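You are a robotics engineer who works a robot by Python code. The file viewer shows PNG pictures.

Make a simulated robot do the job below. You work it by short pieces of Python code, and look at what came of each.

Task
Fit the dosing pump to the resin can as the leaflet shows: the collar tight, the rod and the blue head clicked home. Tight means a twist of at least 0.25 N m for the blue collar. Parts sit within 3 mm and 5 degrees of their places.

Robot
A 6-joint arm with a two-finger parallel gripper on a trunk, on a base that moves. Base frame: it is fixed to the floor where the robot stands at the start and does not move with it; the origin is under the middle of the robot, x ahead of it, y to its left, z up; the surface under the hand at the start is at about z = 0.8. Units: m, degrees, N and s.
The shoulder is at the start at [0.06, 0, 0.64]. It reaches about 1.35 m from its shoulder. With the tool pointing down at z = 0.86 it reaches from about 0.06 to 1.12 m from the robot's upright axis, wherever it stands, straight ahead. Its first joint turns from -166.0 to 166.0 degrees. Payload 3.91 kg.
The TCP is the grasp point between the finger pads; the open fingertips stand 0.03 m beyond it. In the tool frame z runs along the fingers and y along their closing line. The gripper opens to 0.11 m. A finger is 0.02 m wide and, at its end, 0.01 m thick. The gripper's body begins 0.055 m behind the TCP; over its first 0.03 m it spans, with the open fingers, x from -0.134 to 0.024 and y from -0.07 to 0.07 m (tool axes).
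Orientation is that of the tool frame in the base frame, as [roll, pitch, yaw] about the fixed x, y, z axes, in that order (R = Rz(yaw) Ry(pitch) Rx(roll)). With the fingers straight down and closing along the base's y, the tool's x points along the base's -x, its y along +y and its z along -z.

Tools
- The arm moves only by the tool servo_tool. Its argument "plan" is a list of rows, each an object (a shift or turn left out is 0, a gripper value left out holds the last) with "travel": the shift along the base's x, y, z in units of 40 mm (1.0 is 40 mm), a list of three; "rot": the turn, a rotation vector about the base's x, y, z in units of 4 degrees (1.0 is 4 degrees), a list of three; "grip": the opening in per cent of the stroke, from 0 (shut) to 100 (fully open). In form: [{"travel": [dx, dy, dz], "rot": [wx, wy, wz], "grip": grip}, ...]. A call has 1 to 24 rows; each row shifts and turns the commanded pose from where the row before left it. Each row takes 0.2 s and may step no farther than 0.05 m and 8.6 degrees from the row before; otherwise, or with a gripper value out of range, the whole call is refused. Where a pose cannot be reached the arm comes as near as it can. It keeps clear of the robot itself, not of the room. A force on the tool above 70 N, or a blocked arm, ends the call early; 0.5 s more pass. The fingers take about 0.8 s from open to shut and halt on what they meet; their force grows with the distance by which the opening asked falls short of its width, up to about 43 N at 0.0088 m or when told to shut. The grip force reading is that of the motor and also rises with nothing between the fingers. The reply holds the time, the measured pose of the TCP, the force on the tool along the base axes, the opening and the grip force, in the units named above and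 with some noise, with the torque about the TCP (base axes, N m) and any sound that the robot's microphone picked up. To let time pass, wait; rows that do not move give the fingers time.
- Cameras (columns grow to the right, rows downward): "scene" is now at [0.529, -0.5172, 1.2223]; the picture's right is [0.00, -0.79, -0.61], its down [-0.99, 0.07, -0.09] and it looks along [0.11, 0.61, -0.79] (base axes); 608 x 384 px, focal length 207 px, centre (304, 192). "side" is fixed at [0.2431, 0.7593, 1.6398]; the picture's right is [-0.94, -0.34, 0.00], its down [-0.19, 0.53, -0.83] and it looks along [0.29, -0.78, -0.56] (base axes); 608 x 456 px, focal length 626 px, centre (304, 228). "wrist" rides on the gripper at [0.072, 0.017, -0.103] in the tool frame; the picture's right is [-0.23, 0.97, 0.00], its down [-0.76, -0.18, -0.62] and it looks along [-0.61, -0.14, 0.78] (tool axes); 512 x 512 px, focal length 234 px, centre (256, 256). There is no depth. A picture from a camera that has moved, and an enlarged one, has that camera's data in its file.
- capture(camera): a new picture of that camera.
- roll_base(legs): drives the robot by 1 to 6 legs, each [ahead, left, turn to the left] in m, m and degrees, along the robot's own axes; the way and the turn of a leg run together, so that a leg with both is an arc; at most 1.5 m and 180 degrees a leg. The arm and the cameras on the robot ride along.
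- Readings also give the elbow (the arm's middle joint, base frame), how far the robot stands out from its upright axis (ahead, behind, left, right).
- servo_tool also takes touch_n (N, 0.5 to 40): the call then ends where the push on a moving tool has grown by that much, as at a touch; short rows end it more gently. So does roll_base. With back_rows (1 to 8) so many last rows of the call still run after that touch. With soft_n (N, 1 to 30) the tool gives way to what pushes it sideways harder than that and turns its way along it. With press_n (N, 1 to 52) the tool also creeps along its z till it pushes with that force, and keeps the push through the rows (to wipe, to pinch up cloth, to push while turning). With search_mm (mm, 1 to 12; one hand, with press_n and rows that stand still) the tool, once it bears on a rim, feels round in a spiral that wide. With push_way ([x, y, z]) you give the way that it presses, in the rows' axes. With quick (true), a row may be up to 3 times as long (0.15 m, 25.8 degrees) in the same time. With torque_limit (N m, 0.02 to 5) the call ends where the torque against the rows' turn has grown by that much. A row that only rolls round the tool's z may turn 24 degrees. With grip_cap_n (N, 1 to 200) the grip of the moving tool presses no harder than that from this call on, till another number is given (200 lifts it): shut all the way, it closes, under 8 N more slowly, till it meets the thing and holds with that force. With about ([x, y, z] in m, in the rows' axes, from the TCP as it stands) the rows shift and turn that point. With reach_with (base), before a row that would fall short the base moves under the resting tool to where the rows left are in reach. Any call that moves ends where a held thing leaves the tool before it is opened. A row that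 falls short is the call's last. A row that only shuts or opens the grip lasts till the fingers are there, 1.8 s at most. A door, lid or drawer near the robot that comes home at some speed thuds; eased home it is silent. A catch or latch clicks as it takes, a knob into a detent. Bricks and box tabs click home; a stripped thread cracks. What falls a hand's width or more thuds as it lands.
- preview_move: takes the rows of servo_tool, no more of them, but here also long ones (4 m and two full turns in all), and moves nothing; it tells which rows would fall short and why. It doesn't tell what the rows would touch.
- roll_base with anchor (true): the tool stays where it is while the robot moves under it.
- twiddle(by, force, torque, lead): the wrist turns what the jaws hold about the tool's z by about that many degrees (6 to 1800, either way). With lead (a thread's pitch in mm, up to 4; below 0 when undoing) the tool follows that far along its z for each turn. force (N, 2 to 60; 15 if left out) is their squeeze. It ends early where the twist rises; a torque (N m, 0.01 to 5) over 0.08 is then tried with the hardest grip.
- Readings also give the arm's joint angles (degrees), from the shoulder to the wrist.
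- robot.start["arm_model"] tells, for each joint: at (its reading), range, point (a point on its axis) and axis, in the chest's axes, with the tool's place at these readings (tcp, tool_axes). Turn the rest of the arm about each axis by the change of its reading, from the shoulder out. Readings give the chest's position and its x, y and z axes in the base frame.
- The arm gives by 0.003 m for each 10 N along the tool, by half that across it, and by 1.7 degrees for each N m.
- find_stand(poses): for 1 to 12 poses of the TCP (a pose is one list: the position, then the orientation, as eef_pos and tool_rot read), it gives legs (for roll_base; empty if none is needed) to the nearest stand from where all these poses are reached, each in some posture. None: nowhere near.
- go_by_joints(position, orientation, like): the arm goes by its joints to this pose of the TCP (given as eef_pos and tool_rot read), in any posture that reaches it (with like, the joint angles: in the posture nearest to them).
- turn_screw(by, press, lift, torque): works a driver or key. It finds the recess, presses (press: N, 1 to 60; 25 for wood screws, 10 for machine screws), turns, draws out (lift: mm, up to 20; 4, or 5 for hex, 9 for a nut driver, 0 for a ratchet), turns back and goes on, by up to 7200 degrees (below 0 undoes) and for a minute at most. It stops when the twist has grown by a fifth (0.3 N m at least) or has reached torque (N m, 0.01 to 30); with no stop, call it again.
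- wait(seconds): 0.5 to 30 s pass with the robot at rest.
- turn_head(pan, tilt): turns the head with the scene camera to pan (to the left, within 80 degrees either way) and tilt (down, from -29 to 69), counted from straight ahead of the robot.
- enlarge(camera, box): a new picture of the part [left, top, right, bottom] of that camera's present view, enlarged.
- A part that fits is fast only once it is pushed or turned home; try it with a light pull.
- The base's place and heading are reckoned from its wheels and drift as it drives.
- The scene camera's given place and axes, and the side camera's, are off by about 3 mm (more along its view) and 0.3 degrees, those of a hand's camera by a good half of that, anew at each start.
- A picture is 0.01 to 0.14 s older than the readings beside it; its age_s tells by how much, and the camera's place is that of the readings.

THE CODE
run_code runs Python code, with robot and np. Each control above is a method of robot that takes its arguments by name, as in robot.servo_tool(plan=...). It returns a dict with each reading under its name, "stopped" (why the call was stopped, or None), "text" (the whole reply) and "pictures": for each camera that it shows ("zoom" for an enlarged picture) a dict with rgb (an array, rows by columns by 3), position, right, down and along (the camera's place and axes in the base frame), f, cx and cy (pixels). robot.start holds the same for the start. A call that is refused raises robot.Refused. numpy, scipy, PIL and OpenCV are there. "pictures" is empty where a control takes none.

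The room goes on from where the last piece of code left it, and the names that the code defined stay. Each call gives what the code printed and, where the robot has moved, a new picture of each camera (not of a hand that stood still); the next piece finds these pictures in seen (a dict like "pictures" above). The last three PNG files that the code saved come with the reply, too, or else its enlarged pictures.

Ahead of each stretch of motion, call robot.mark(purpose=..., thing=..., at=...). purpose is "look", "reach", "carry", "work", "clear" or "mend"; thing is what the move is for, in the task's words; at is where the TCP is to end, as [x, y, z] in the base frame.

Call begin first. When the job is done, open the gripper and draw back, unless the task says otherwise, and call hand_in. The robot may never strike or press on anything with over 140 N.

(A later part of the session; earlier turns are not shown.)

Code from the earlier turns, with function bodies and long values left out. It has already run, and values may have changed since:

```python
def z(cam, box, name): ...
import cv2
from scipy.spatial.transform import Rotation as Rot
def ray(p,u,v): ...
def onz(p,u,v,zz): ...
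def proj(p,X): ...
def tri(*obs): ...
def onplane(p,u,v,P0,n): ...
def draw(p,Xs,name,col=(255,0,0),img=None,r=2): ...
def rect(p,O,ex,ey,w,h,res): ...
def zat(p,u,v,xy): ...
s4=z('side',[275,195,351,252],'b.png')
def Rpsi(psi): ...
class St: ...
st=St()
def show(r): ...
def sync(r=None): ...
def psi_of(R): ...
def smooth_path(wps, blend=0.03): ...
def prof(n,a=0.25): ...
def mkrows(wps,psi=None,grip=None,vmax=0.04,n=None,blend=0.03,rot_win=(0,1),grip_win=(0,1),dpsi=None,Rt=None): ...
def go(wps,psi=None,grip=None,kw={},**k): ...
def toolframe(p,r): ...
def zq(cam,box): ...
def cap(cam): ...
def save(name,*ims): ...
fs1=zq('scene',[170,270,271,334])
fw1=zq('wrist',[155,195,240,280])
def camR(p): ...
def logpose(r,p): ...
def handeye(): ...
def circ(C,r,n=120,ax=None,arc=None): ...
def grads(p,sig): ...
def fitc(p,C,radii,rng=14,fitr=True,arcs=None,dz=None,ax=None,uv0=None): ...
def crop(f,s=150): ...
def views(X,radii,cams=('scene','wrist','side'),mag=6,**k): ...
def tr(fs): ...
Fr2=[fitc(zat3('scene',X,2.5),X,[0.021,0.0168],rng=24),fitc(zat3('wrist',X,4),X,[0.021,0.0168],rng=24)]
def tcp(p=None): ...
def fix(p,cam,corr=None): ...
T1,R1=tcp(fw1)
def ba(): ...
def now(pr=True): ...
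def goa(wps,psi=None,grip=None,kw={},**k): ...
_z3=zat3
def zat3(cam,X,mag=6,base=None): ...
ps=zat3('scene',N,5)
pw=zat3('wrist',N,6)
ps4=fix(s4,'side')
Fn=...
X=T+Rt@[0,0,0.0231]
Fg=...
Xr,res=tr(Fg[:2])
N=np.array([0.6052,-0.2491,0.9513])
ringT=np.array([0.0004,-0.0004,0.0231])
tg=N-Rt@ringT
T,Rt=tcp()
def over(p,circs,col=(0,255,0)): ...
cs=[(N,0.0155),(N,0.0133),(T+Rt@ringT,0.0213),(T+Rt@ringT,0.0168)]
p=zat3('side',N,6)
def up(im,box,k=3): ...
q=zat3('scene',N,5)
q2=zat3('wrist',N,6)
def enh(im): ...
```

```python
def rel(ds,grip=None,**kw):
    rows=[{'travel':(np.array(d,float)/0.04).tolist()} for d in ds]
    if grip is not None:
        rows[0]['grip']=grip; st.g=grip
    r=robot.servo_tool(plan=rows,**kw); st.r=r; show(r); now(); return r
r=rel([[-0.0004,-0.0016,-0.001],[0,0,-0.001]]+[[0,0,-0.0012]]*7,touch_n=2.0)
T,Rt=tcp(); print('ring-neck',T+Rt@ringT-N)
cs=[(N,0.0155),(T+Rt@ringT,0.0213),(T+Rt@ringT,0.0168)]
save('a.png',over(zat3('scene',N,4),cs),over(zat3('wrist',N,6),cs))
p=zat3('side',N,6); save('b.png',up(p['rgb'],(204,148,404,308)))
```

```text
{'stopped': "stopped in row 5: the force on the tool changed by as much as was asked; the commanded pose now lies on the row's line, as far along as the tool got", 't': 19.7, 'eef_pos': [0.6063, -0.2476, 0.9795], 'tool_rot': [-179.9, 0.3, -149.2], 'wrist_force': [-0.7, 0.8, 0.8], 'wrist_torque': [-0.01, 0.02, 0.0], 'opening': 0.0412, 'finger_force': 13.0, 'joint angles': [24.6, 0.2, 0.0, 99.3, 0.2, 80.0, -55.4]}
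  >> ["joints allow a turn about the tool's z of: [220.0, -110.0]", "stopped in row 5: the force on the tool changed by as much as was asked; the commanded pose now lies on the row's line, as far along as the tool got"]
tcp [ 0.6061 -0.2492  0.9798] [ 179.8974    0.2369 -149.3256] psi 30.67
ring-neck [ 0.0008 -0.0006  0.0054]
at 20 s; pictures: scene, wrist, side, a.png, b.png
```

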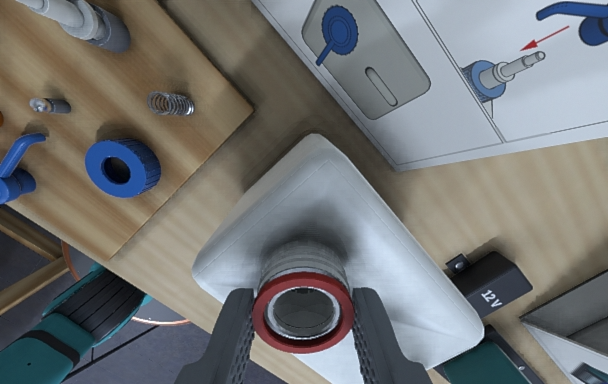

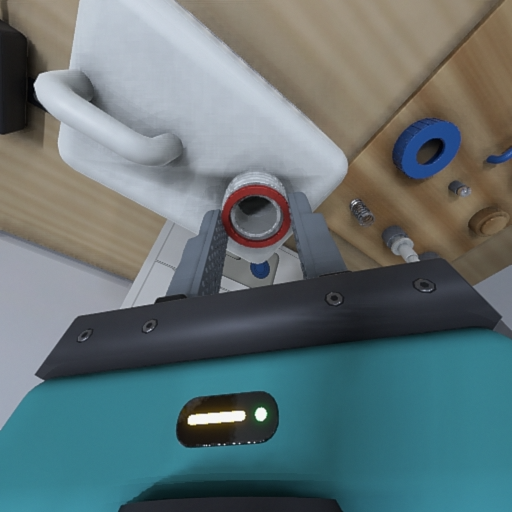

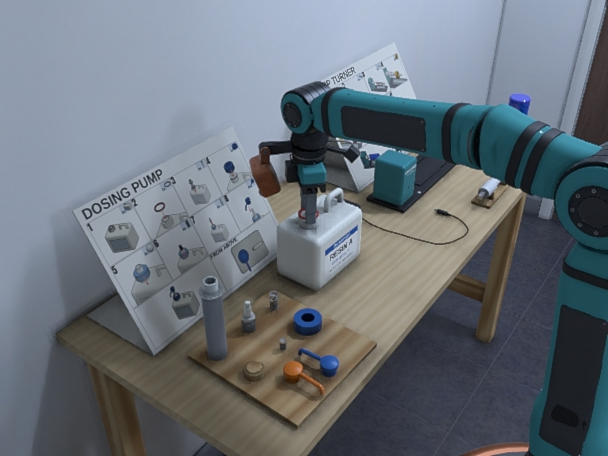

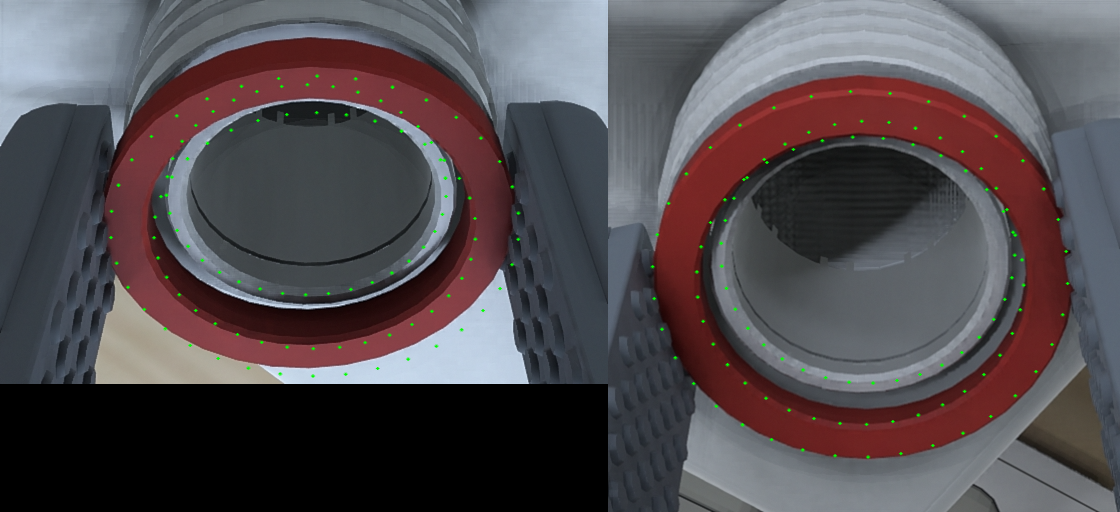

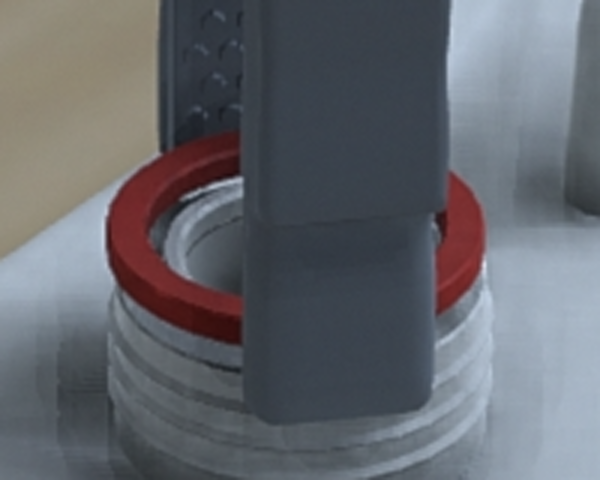

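```python
def relcam(ps,pw):
    ps=ps.get('raw',ps); pw=pw.get('raw',pw)
    T,R=tcp(pw); return R.T@(np.array(ps['position'])-T), Rot.from_matrix(R.T@camR(ps)).as_euler('xyz',degrees=True)
for a,b in [(fs1,fw1),(Fr2[0]['p'],Fr2[1]['p']),(Fg[0]['p'],Fg[1]['p']),(q,q2),(cap('scene'),cap('wrist'))]: print(relcam(a,b), a['cy'],a['f'])
a=zq('scene',[220,270,400,384]); b=zq('scene',[220,270,400,384]); print(a['cy'],a['cx'],a['f'],a['age_s'])
save('a.png',a)
```

```text
(array([-0.0772,  0.0009, -0.037 ]), array([-19.9928,   0.1428, -90.1509])) -468.0 1242.7
(array([-0.0783, -0.0003, -0.0366]), array([-19.9821,   0.1569, -90.0677])) -15.0 516.5
(array([-0.0782, -0.0002, -0.0379]), array([-19.966 ,   0.1418, -90.0002])) -94.4 516.1
(array([-0.0779, -0.0004, -0.0379]), array([-20.0091,   0.1547, -89.9717])) -366.2 1032.2
(array([-0.0782,  0.0009, -0.0371]), array([-19.9197,   0.2038, -90.089 ])) 192.0 207.1
-262.7 283.8 697.7 0.038
at 20 s; pictures: a.png
```

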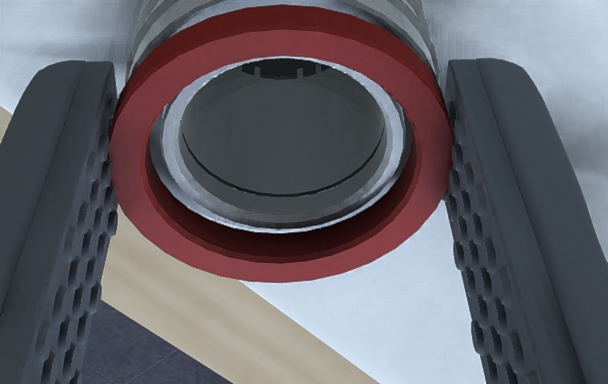

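```python
CAMT={}
for c,p in (('scene',fs1),('wrist',fw1)):
    f=fix(p,c); CAMT[c]=(R1.T@(f['position']-T1),R1.T@camR(f))
rels=[(fs1,fw1),(Fr2[0]['p'],Fr2[1]['p']),(Fg[0]['p'],Fg[1]['p']),(q,q2),(cap('scene'),cap('wrist'))]
SCT=np.mean([relcam(a,b)[0] for a,b in rels],0); SCR=Rot.from_euler('xyz',np.mean([relcam(a,b)[1] for a,b in rels],0),degrees=True).as_matrix()
_tcpw=tcp
def tcp():
    Tw,Rw=_tcpw(cap('wrist')); s=cap('scene'); Rs=camR(s)@SCR.T
    R=Rot.from_matrix([Rw,Rs]).mean().as_matrix(); Ts=np.array(s['position'])-R@SCT
    return 0.4*Tw+0.4*Ts+0.2*np.array(st.r['eef_pos']),R
def place(p,cam,TR):
    T,R=TR; c,Rc=CAMT[cam]; q=dict(p); q['cam']=cam; q['position']=T+R@c; q['right'],q['down'],q['along']=(R@Rc).T; return q
def pic(cam,TR=None):
    return fix(cap(cam),cam) if cam=='side' else place(cap(cam),cam,TR or tcp())
def zat3(cam,X,mag=6):
    TR=tcp(); p=_z3(cam,X,mag,base=pic(cam,TR))
    return fix(p,cam) if cam=='side' else place(p,cam,TR)
now()
r=rel([[0,0,-0.001]]*6,touch_n=3.5)
T,Rt=tcp(); print('ring-neck',T+Rt@ringT-N)
cs=[(N,0.0155),(T+Rt@ringT,0.0213),(T+Rt@ringT,0.0168)]
save('a.png',over(zat3('scene',N,4),cs),over(zat3('wrist',N,6),cs))
p=zat3('side',N,6); save('b.png',up(p['rgb'],(204,148,404,308)))
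```

```text
tcp [ 0.606  -0.2486  0.9796] [ 179.9194    0.264  -149.309 ] psi 30.69
{'stopped': "stopped in row 3: the force on the tool changed by as much as was asked; the commanded pose now lies on the row's line, as far along as the tool got", 't': 20.9, 'eef_pos': [0.6064, -0.2471, 0.9795], 'tool_rot': [-179.9, 0.3, -149.2], 'wrist_force': [1.4, 0.9, 0.6], 'wrist_torque': [0.02, -0.01, -0.01], 'opening': 0.0412, 'finger_force': 12.9, 'joint angles': [24.5, 0.2, 0.0, 99.4, 0.2, 80.0, -55.4]}
  >> ["joints allow a turn about the tool's z of: [220.0, -110.0]", "stopped in row 3: the force on the tool changed by as much as was asked; the commanded pose now lies on the row's line, as far along as the tool got"]
tcp [ 0.6061 -0.2481  0.9797] [ 179.9592    0.304  -149.2694] psi 30.73
ring-neck [0.0009 0.0005 0.0053]
at 21 s; pictures: scene, wrist, side, a.png, b.png
```

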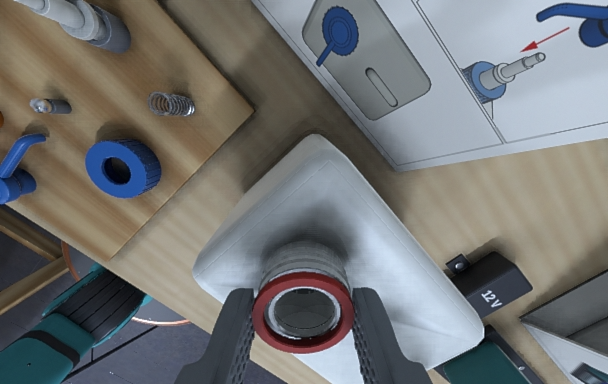

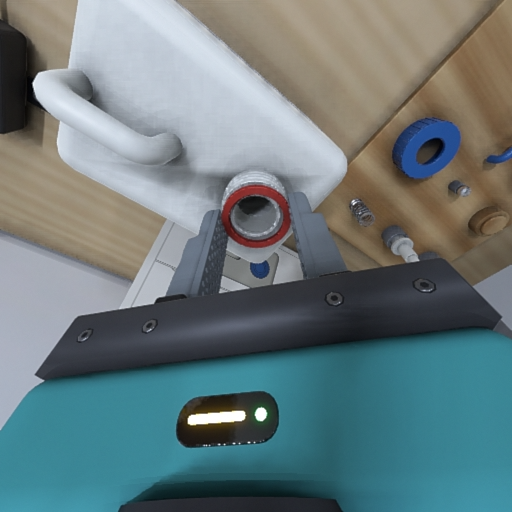

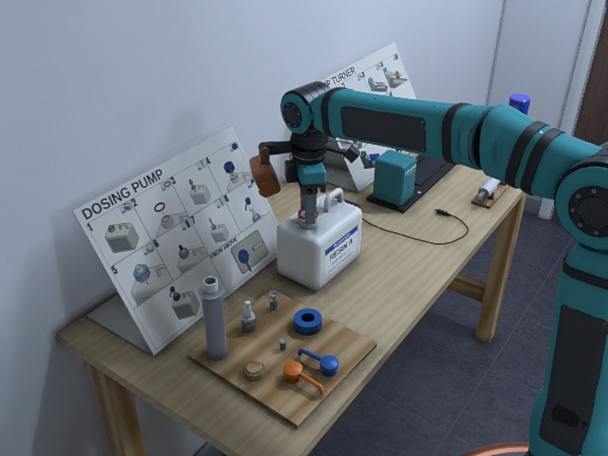

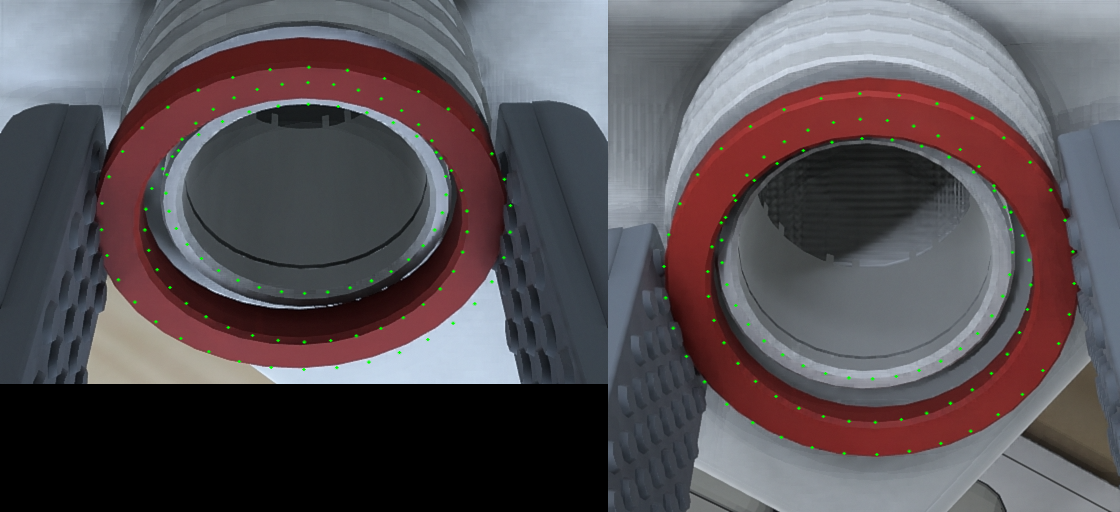

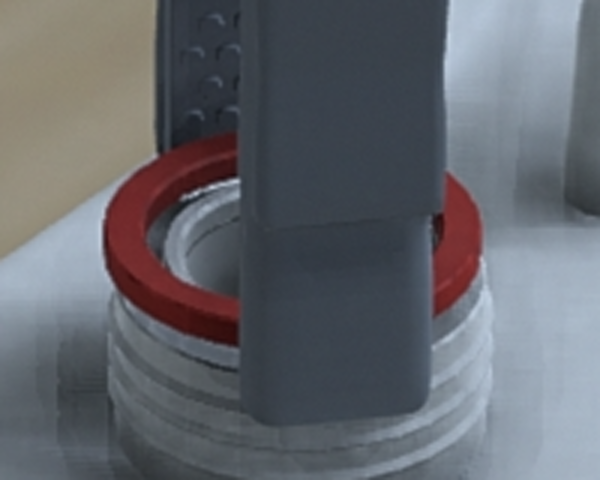

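```python
r=rel([[-0.0006,-0.0007,0.0]])
T,Rt=tcp(); print('ring-neck',T+Rt@ringT-N)
save('a.png',zat3('scene',N,4),zat3('wrist',N,6))
p=zat3('side',N,6); save('b.png',up(p['rgb'],(204,148,404,308)))
```

```text
{'stopped': None, 't': 21.3, 'eef_pos': [0.606, -0.2473, 0.9795], 'tool_rot': [-179.8, 0.3, -149.1], 'wrist_force': [1.7, 0.5, 1.9], 'wrist_torque': [0.0, -0.07, 0.07], 'opening': 0.0412, 'finger_force': 12.9, 'joint angles': [24.6, 0.1, 0.0, 99.4, 0.3, 80.0, -55.4]}
  >> ["joints allow a turn about the tool's z of: [220.0, -110.0]"]
tcp [ 0.6057 -0.2484  0.9796] [ 179.9724    0.3244 -149.2539] psi 30.75
ring-neck [0.0005 0.0003 0.0052]
at 21 s; pictures: scene, wrist, side, a.png, b.png
```

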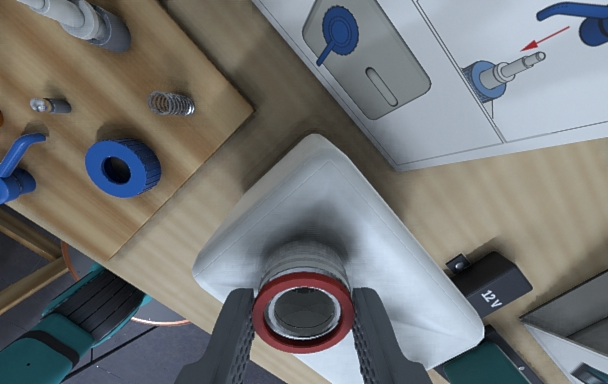

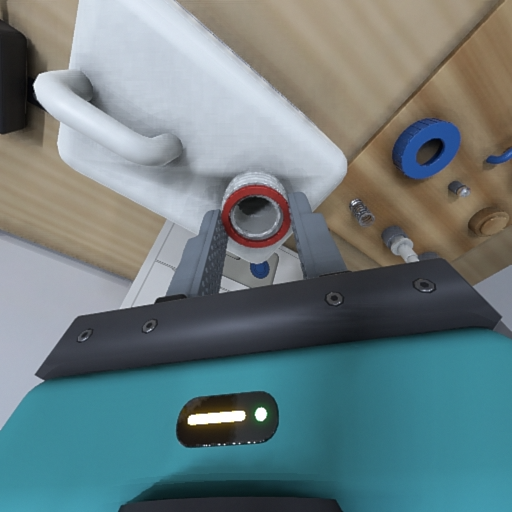

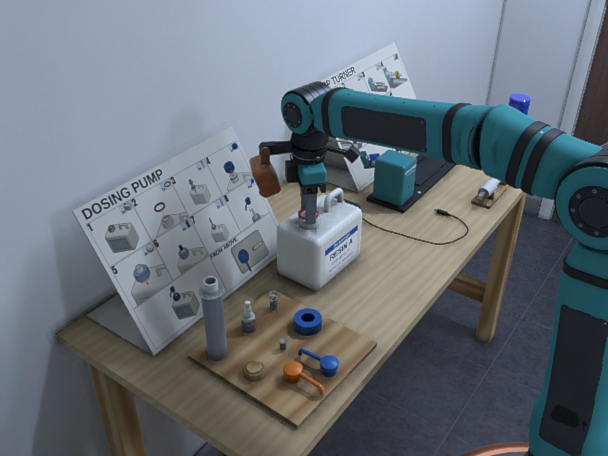

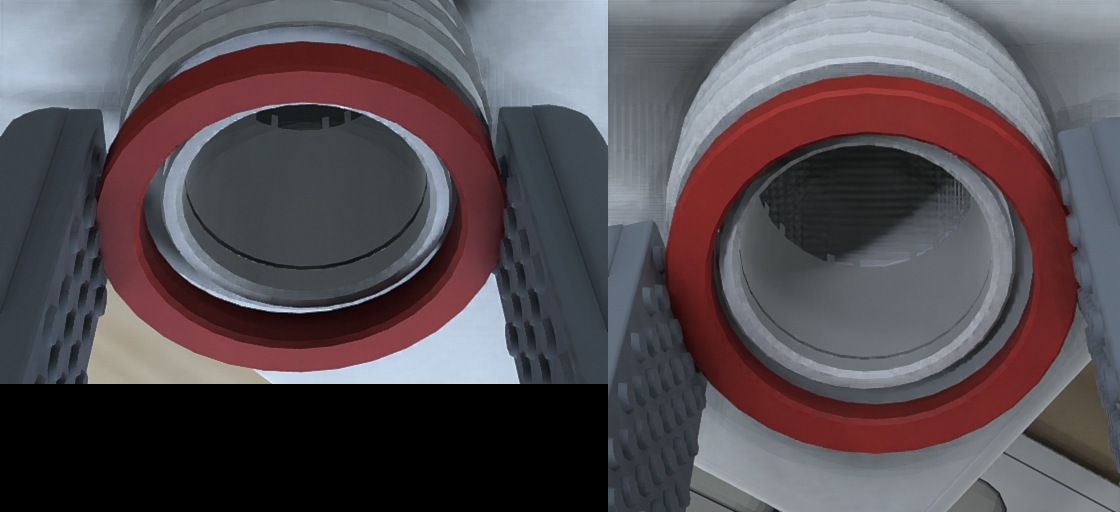

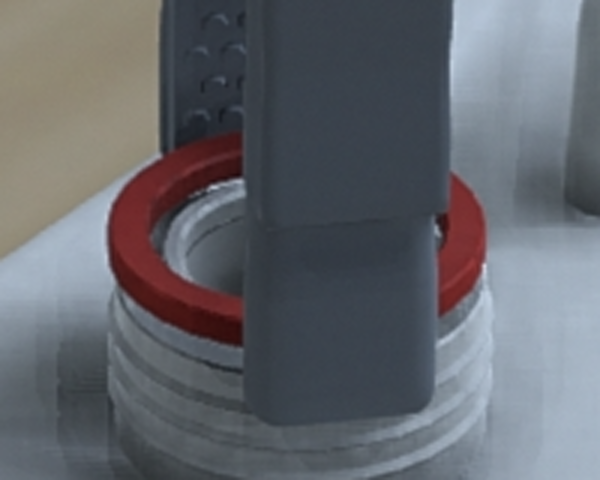

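```python
robot.mark(purpose='clear',thing='red ring',at=[0.6057,-0.2484,0.98])
r=robot.servo_tool(plan=[{'grip':46}]); st.r=r; st.g=46; show(r); now()
save('a.png',zat3('scene',N,4),zat3('wrist',N,6))
p=zat3('side',N,6); save('b.png',up(p['rgb'],(204,148,404,308)))
```

```text
{'stopped': None, 't': 22.3, 'eef_pos': [0.6062, -0.2477, 0.9791], 'tool_rot': [-179.9, 0.2, -149.2], 'wrist_force': [0.4, 0.2, 0.7], 'wrist_torque': [0.0, 0.02, 0.03], 'opening': 0.0508, 'finger_force': 0.1, 'joint angles': [24.6, 0.2, 0.0, 99.4, 0.3, 80.0, -55.4]}
  >> ['mean force: [0.38, 0.11, 0.39]', "joints allow a turn about the tool's z of: [220.0, -110.0]"]
tcp [ 0.6059 -0.2487  0.9793] [ 179.8932    0.2866 -149.2755] psi 30.72
at 22 s; pictures: scene, wrist, side, a.png, b.png
```

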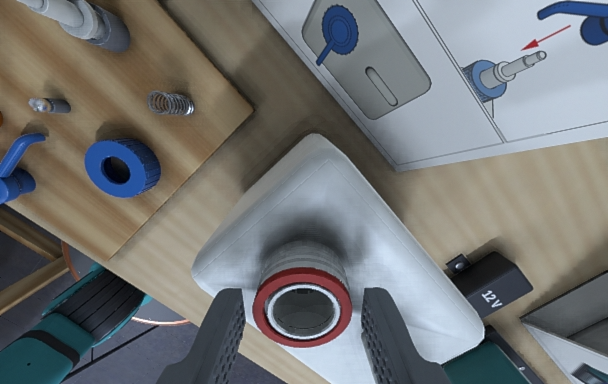

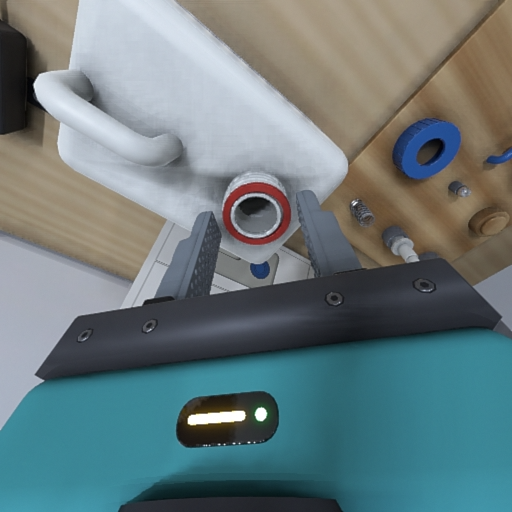

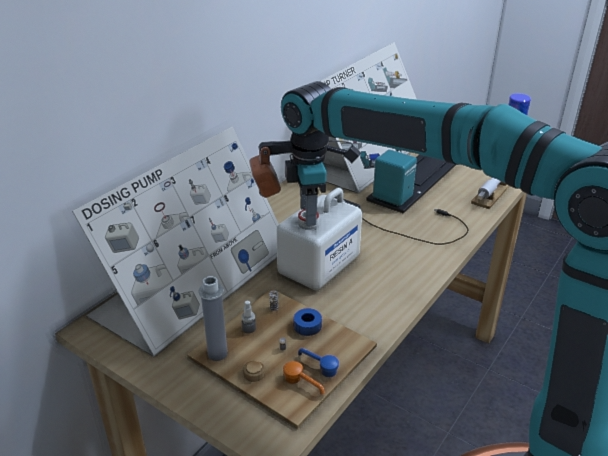

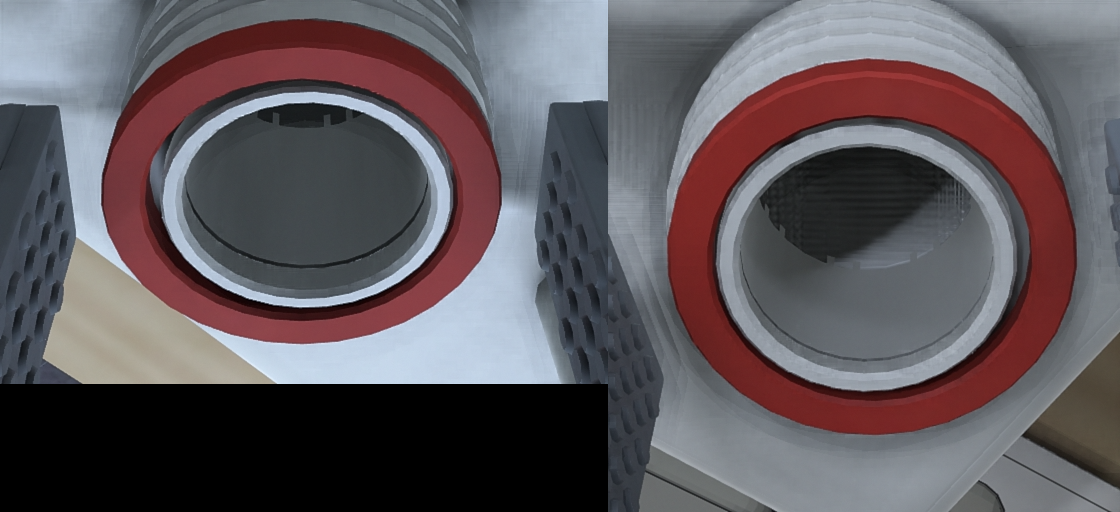

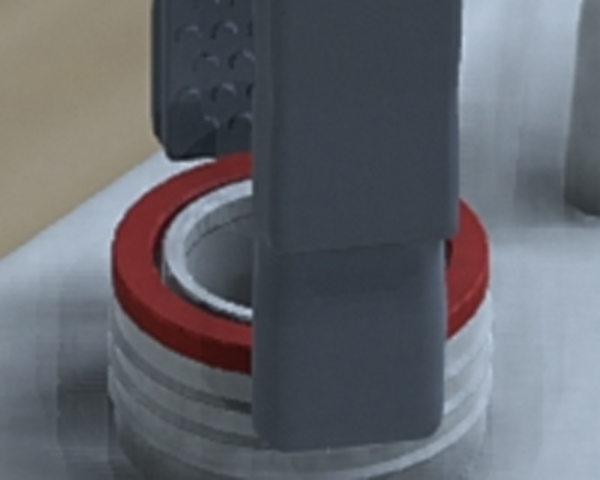

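```python
Fn=[fitc(zat3('scene',N,4),N+[0,0,0.001],[0.0157,0.0136],rng=12),fitc(zat3('wrist',N,6),N+[0,0,0.001],[0.0157,0.0136],rng=12)]
print(tr(Fn),[f['r'] for f in Fn]); save('b.png',Fn[0]['im'],Fn[1]['im'])
N=tr(Fn)[0]
robot.mark(purpose='reach',thing='pump body',at=[0.675,0.043,0.991])
r=goa([[0.6059,-0.2487,1.045],[0.675,0.043,1.045],[0.675,0.043,1.022]],31,41,vmax=0.04,blend=0.04,grip_win=(0.3,0.8))
B=np.array([0.675,0.043,0.979])
Fb=[fitc(zat3('scene',B,4),B,[0.0122,0.0094],rng=30),fitc(zat3('wrist',B,6),B,[0.0122,0.0094],rng=30)]
print(tr(Fb),[f['r'] for f in Fb]); save('a.png',Fb[0]['im'],Fb[1]['im'])
```

```text
(array([ 0.6054, -0.2491,  0.9526]), array([0.0001, 0.0001])) [array([0.016 , 0.0136]), array([0.0159, 0.0135])]
12 rows; cmd [0.675 0.043 1.022]
{'stopped': None, 't': 25.3, 'eef_pos': [0.6726, 0.0451, 1.0223], 'tool_rot': [-179.6, -0.2, -149.2], 'wrist_force': [-0.2, 1.0, -0.7], 'wrist_torque': [0.04, -0.01, 0.02], 'opening': 0.0449, 'finger_force': 0.1, 'joint angles': [-4.4, 1.5, 0.0, 93.5, -0.5, 84.8, -26.4]}
  >> ["joints allow a turn about the tool's z of: [200.0, -140.0]"]
tcp [0.6736 0.0444 1.0219] [-179.6112   -0.1646 -149.2417] psi 30.76
(array([0.6765, 0.0432, 0.9802]), array([0.0001, 0.0001])) [array([0.0115, 0.0096]), array([0.0126, 0.0096])]
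at 25 s; pictures: scene, wrist, side, b.png, a.png
```

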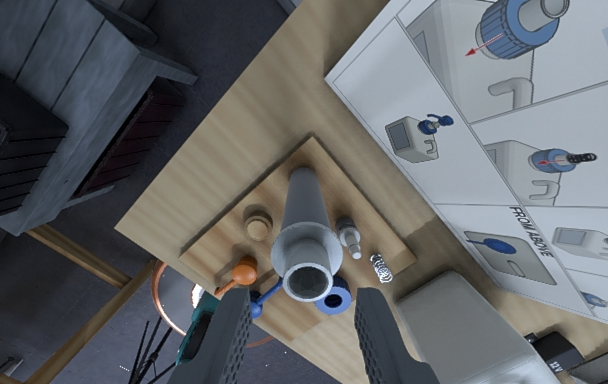

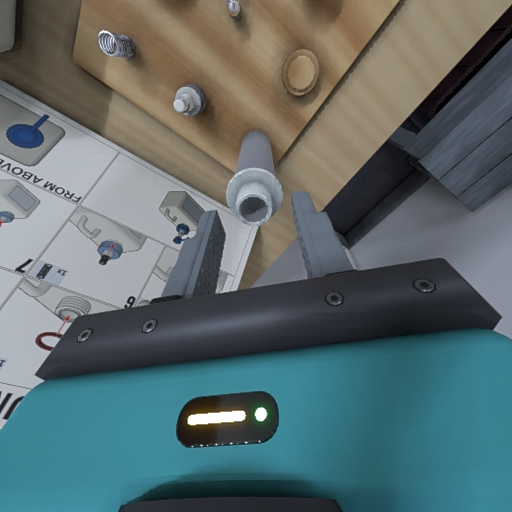

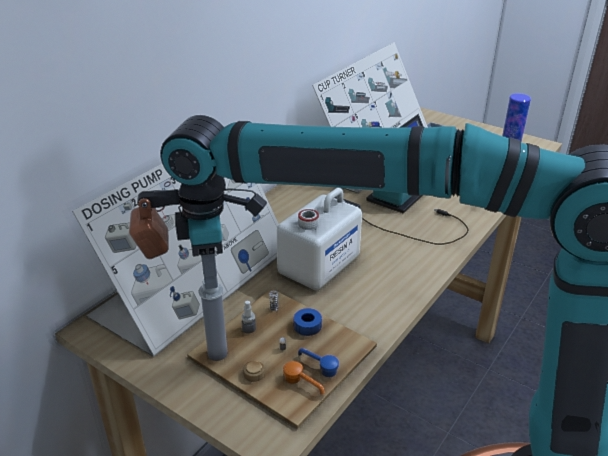

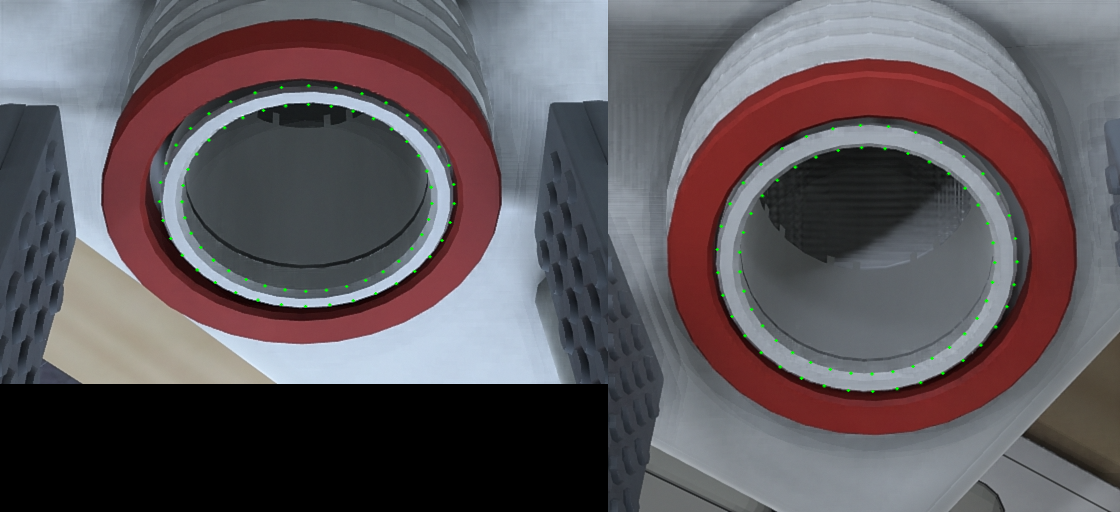

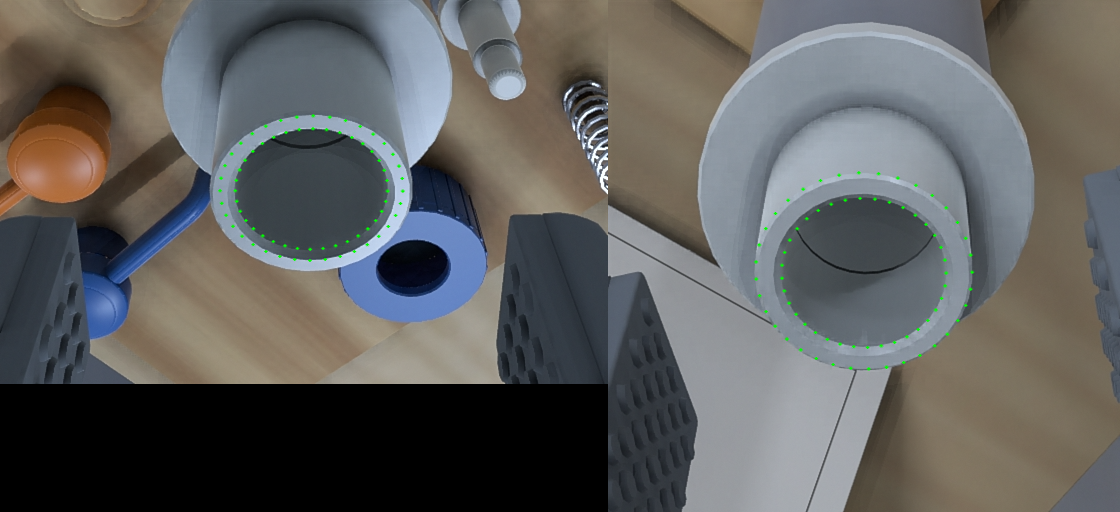

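```python
B=tr(Fb)[0]
r=goa([[B[0],B[1],1.01],[B[0],B[1],0.9925]],31,vmax=0.009,blend=0.006)
def intool(F):
    T,R=tcp(); X,res=tr(F); print('world',X,'tool',R.T@(X-T),'res',res,[f['r'] for f in F]); return X,R.T@(X-T)
Fb=[fitc(zat3('scene',B,3),B,[0.0125,0.0096],rng=20,fitr=False),fitc(zat3('wrist',B,5),B,[0.0125,0.0096],rng=20,fitr=False)]
intool(Fb); save('a.png',Fb[0]['im'],Fb[1]['im'])
```

```text
5 rows; cmd [0.6765 0.0432 0.9925]
{'stopped': None, 't': 27.4, 'eef_pos': [0.6767, 0.0425, 0.9935], 'tool_rot': [179.9, 0.2, -148.7], 'wrist_force': [0.8, -0.6, 0.3], 'wrist_torque': [-0.02, 0.01, 0.02], 'opening': 0.0449, 'finger_force': 0.0, 'joint angles': [-3.9, 1.9, 0.0, 96.0, 0.1, 81.7, -27.4]}
  >> ["joints allow a turn about the tool's z of: [200.0, -140.0]"]
tcp [0.6773 0.0423 0.9928] [ 179.7627    0.2092 -148.7335] psi 31.27
world [0.6764 0.0435 0.9806] tool [0.0002 0.0015 0.0122] res [0.0001 0.0001] [array([0.0125, 0.0096]), array([0.0125, 0.0096])]
at 27 s; pictures: scene, wrist, side, a.png
```

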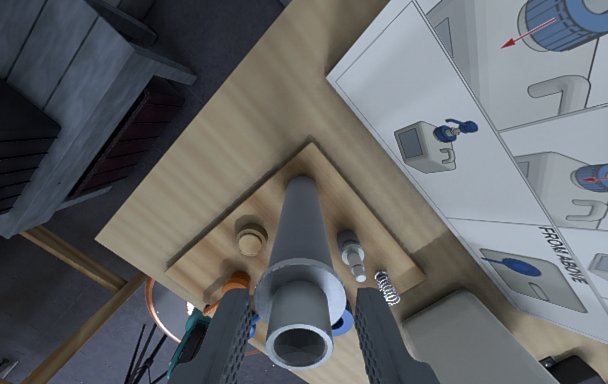

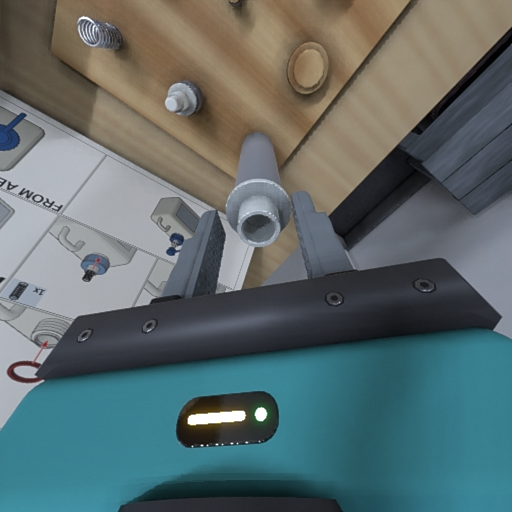

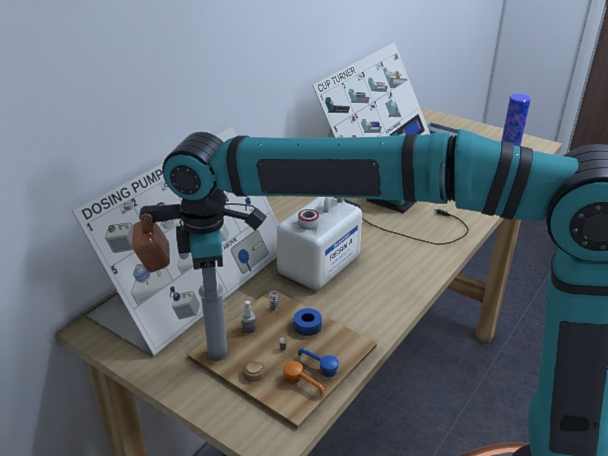

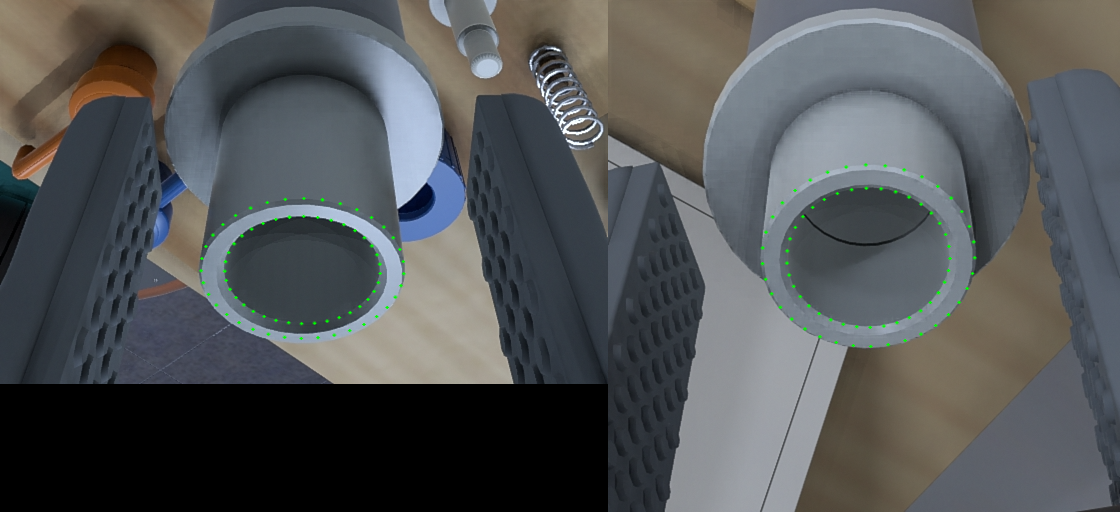

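```python
r=robot.servo_tool(plan=[{'travel':[-0.0005/0.04,0.0007/0.04,0],'rot':[0.02,0,0],'grip':32},{'grip':0}],grip_cap_n=25); st.r=r; st.g=0; show(r); now()
Fb=[fitc(zat3('scene',B,3),B,[0.0125,0.0096],rng=20,fitr=False),fitc(zat3('wrist',B,5),B,[0.0125,0.0096],rng=20,fitr=False)]
intool(Fb); save('a.png',Fb[0]['im'],Fb[1]['im'])
```

```text
{'stopped': None, 't': 28.9, 'eef_pos': [0.6763, 0.0427, 0.9938], 'tool_rot': [179.9, 0.1, -148.7], 'wrist_force': [-0.1, 0.6, 0.9], 'wrist_torque': [0.01, 0.0, -0.03], 'opening': 0.0235, 'finger_force': 24.3, 'joint angles': [-3.9, 1.9, 0.0, 96.0, 0.1, 81.9, -27.4]}
  >> ["joints allow a turn about the tool's z of: [200.0, -140.0]"]
tcp [0.6766 0.0422 0.9931] [ 179.781     0.0871 -148.7763] psi 31.22
world [0.6768 0.0423 0.9808] tool [-0.0002 -0.0001  0.0123] res [0.0001 0.0001] [array([0.0125, 0.0096]), array([0.0125, 0.0096])]
at 29 s; pictures: scene, wrist, side, a.png
```

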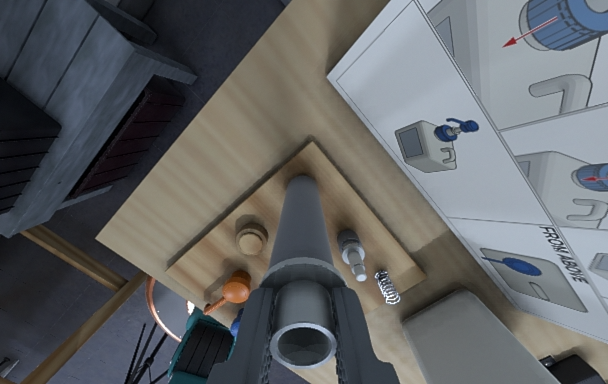

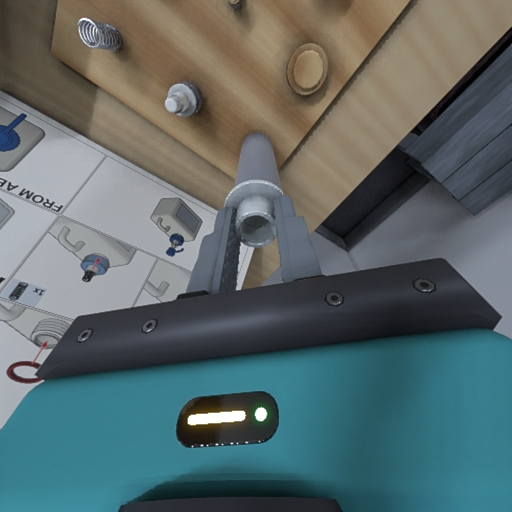

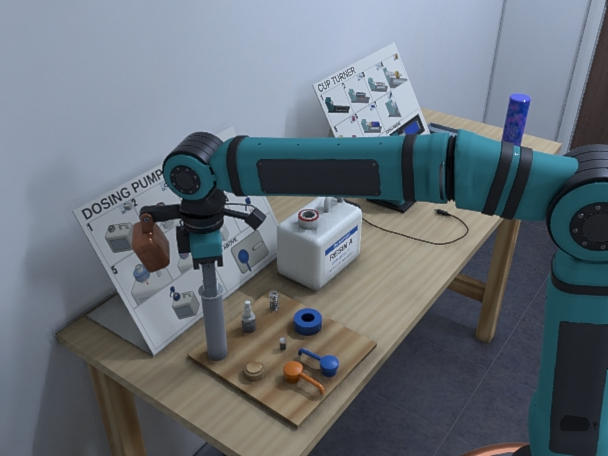

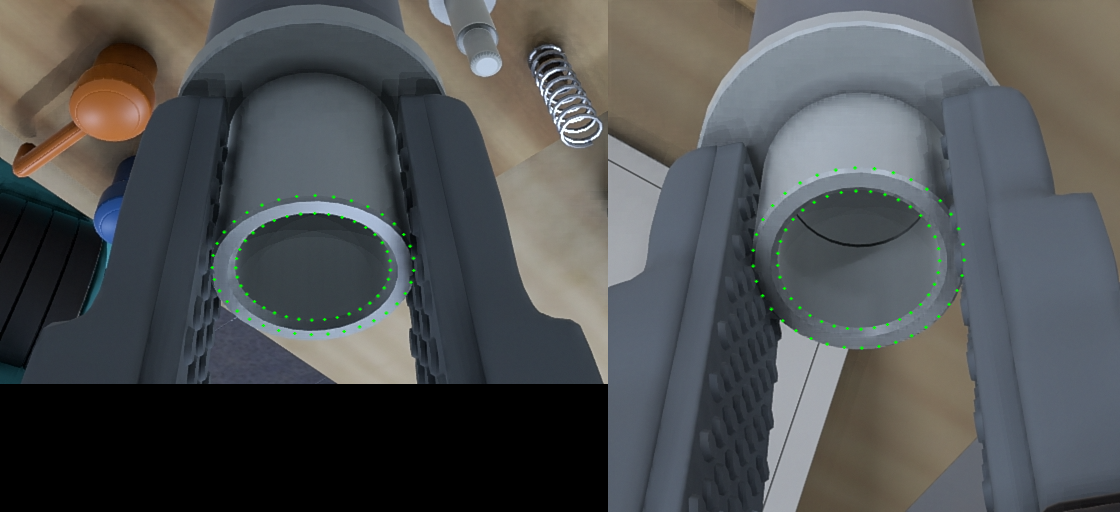

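```python
def goa(wps,psi=None,grip=None,kw={},gain=0.5,**k):
    T,R=tcp(); st.p=T; Rm=Rot.from_matrix(R); R0=Rpsi(psi_of(Rm))
    st.R=Rot.from_rotvec((Rm*R0.inv()).as_rotvec()*gain)*R0   # only part of the lean is in the command
    r=go(wps,psi,grip,kw,**k); now(); return r
robot.mark(purpose='carry',thing='pump body',at=[N[0],N[1],0.99])
r=goa([[0.6764,0.0428,1.195],[N[0],N[1],1.195],[N[0],N[1],1.168]],31,vmax=0.029,blend=0.03)
T,Rt=tcp()
pS=zat3('side',[N[0],N[1],1.05],2.6); pS2=zat3('side',[N[0],N[1],0.985],6); save('a.png',pS,pS2)
save('b.png',zat3('scene',[N[0],N[1],1.02],3),zat3('wrist',[N[0],N[1],1.02],4))
```

```text
23 rows; cmd [ 0.6054 -0.2491  1.168 ]
{'stopped': None, 't': 34.4, 'eef_pos': [0.6061, -0.2511, 1.1683], 'tool_rot': [179.8, 0.1, -148.7], 'wrist_force': [0.4, 0.2, -0.7], 'wrist_torque': [0.01, 0.01, 0.0], 'opening': 0.0235, 'finger_force': 24.7, 'joint angles': [24.8, 2.0, 0.0, 77.6, 0.2, 100.4, -56.0]}
  >> ["joints allow a turn about the tool's z of: [220.0, -110.0]"]
tcp [ 0.6052 -0.2501  1.1676] [ 179.6395    0.1028 -148.8089] psi 31.19
at 34 s; pictures: scene, wrist, side, a.png, b.png
```

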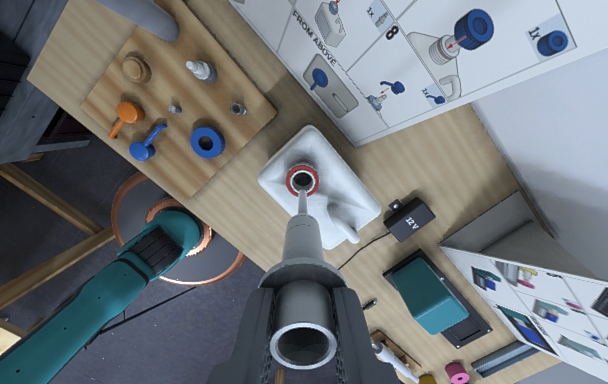

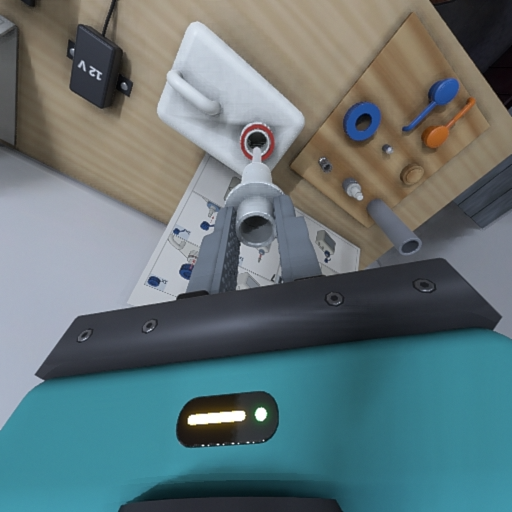

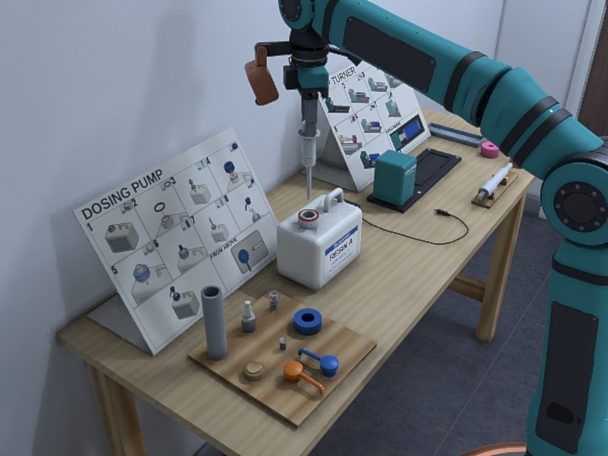

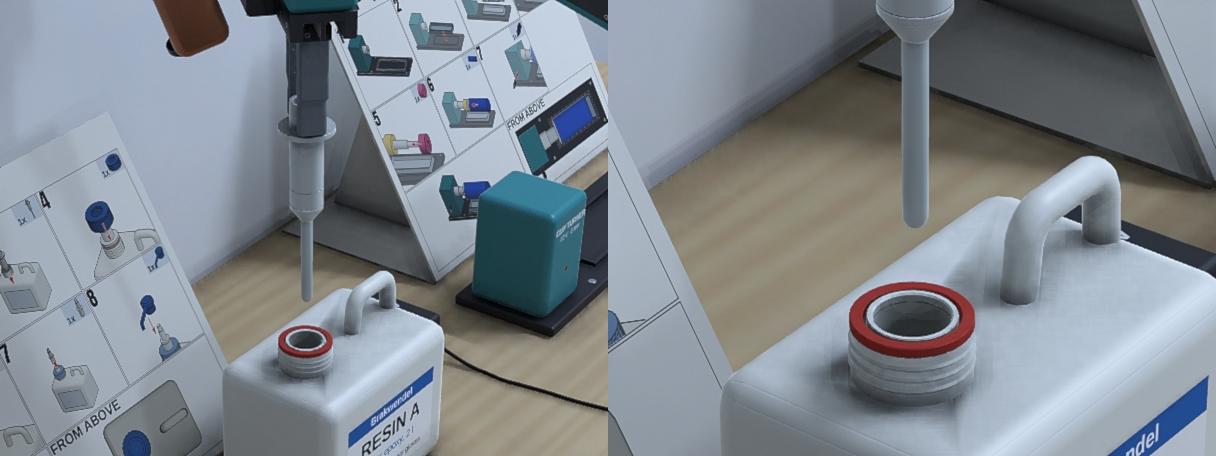

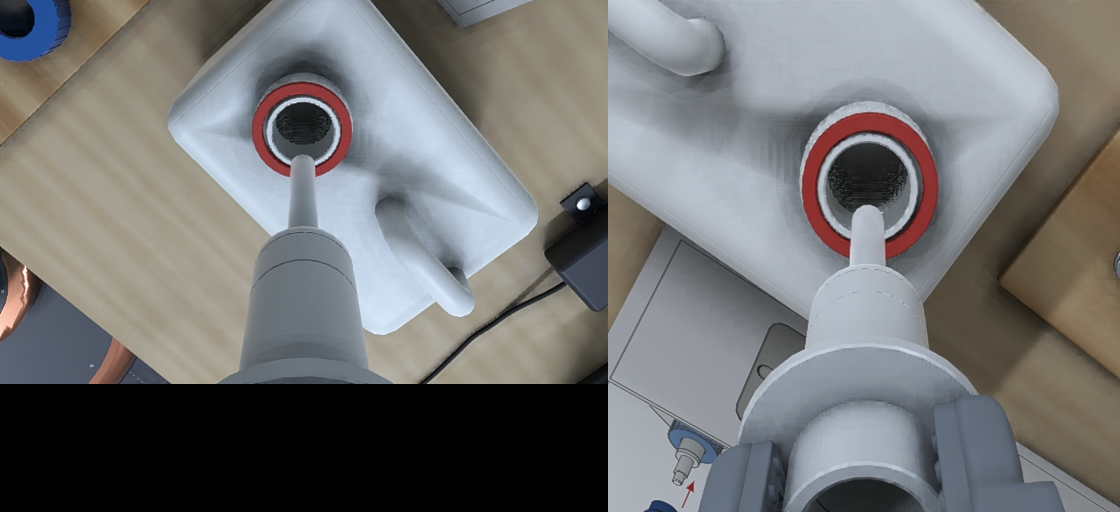

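```python
tip,res=tri((pS2,915-608,216),(zat3('scene',[N[0],N[1],1.02],3),302,165),(zat3('wrist',[N[0],N[1],1.02],4),868-608,220)); print('tip',tip,res,Rt.T@(tip-T))
print('barrel end',zat(pS,306,203,N[:2]))
r=goa([[N[0],N[1]+0.0002,1.062]],31,vmax=0.02)
T,Rt=tcp()
X=[N[0],N[1],0.965]
save('a.png',zat3('side',X,6)); save('b.png',zat3('scene',X,5),zat3('wrist',X,6))
```

```text
tip [ 0.6038 -0.2487  0.991 ] [0.0008 0.0003 0.0008] [0.0007 0.0008 0.1766]
barrel end [ 0.6056 -0.2491  1.0719]
7 rows; cmd [ 0.6054 -0.2489  1.062 ]
{'stopped': None, 't': 36.4, 'eef_pos': [0.6058, -0.2472, 1.0629], 'tool_rot': [-179.8, -0.1, -148.8], 'wrist_force': [0.3, 0.1, 0.8], 'wrist_torque': [-0.02, 0.0, 0.01], 'opening': 0.0235, 'finger_force': 24.6, 'joint angles': [24.4, 0.0, 0.0, 90.9, -0.1, 88.7, -55.6]}
  >> ["joints allow a turn about the tool's z of: [220.0, -110.0]"]
tcp [ 0.6052 -0.2473  1.0619] [-179.961    -0.0541 -148.7605] psi 31.24
at 36 s; pictures: scene, wrist, side, a.png, b.png
```

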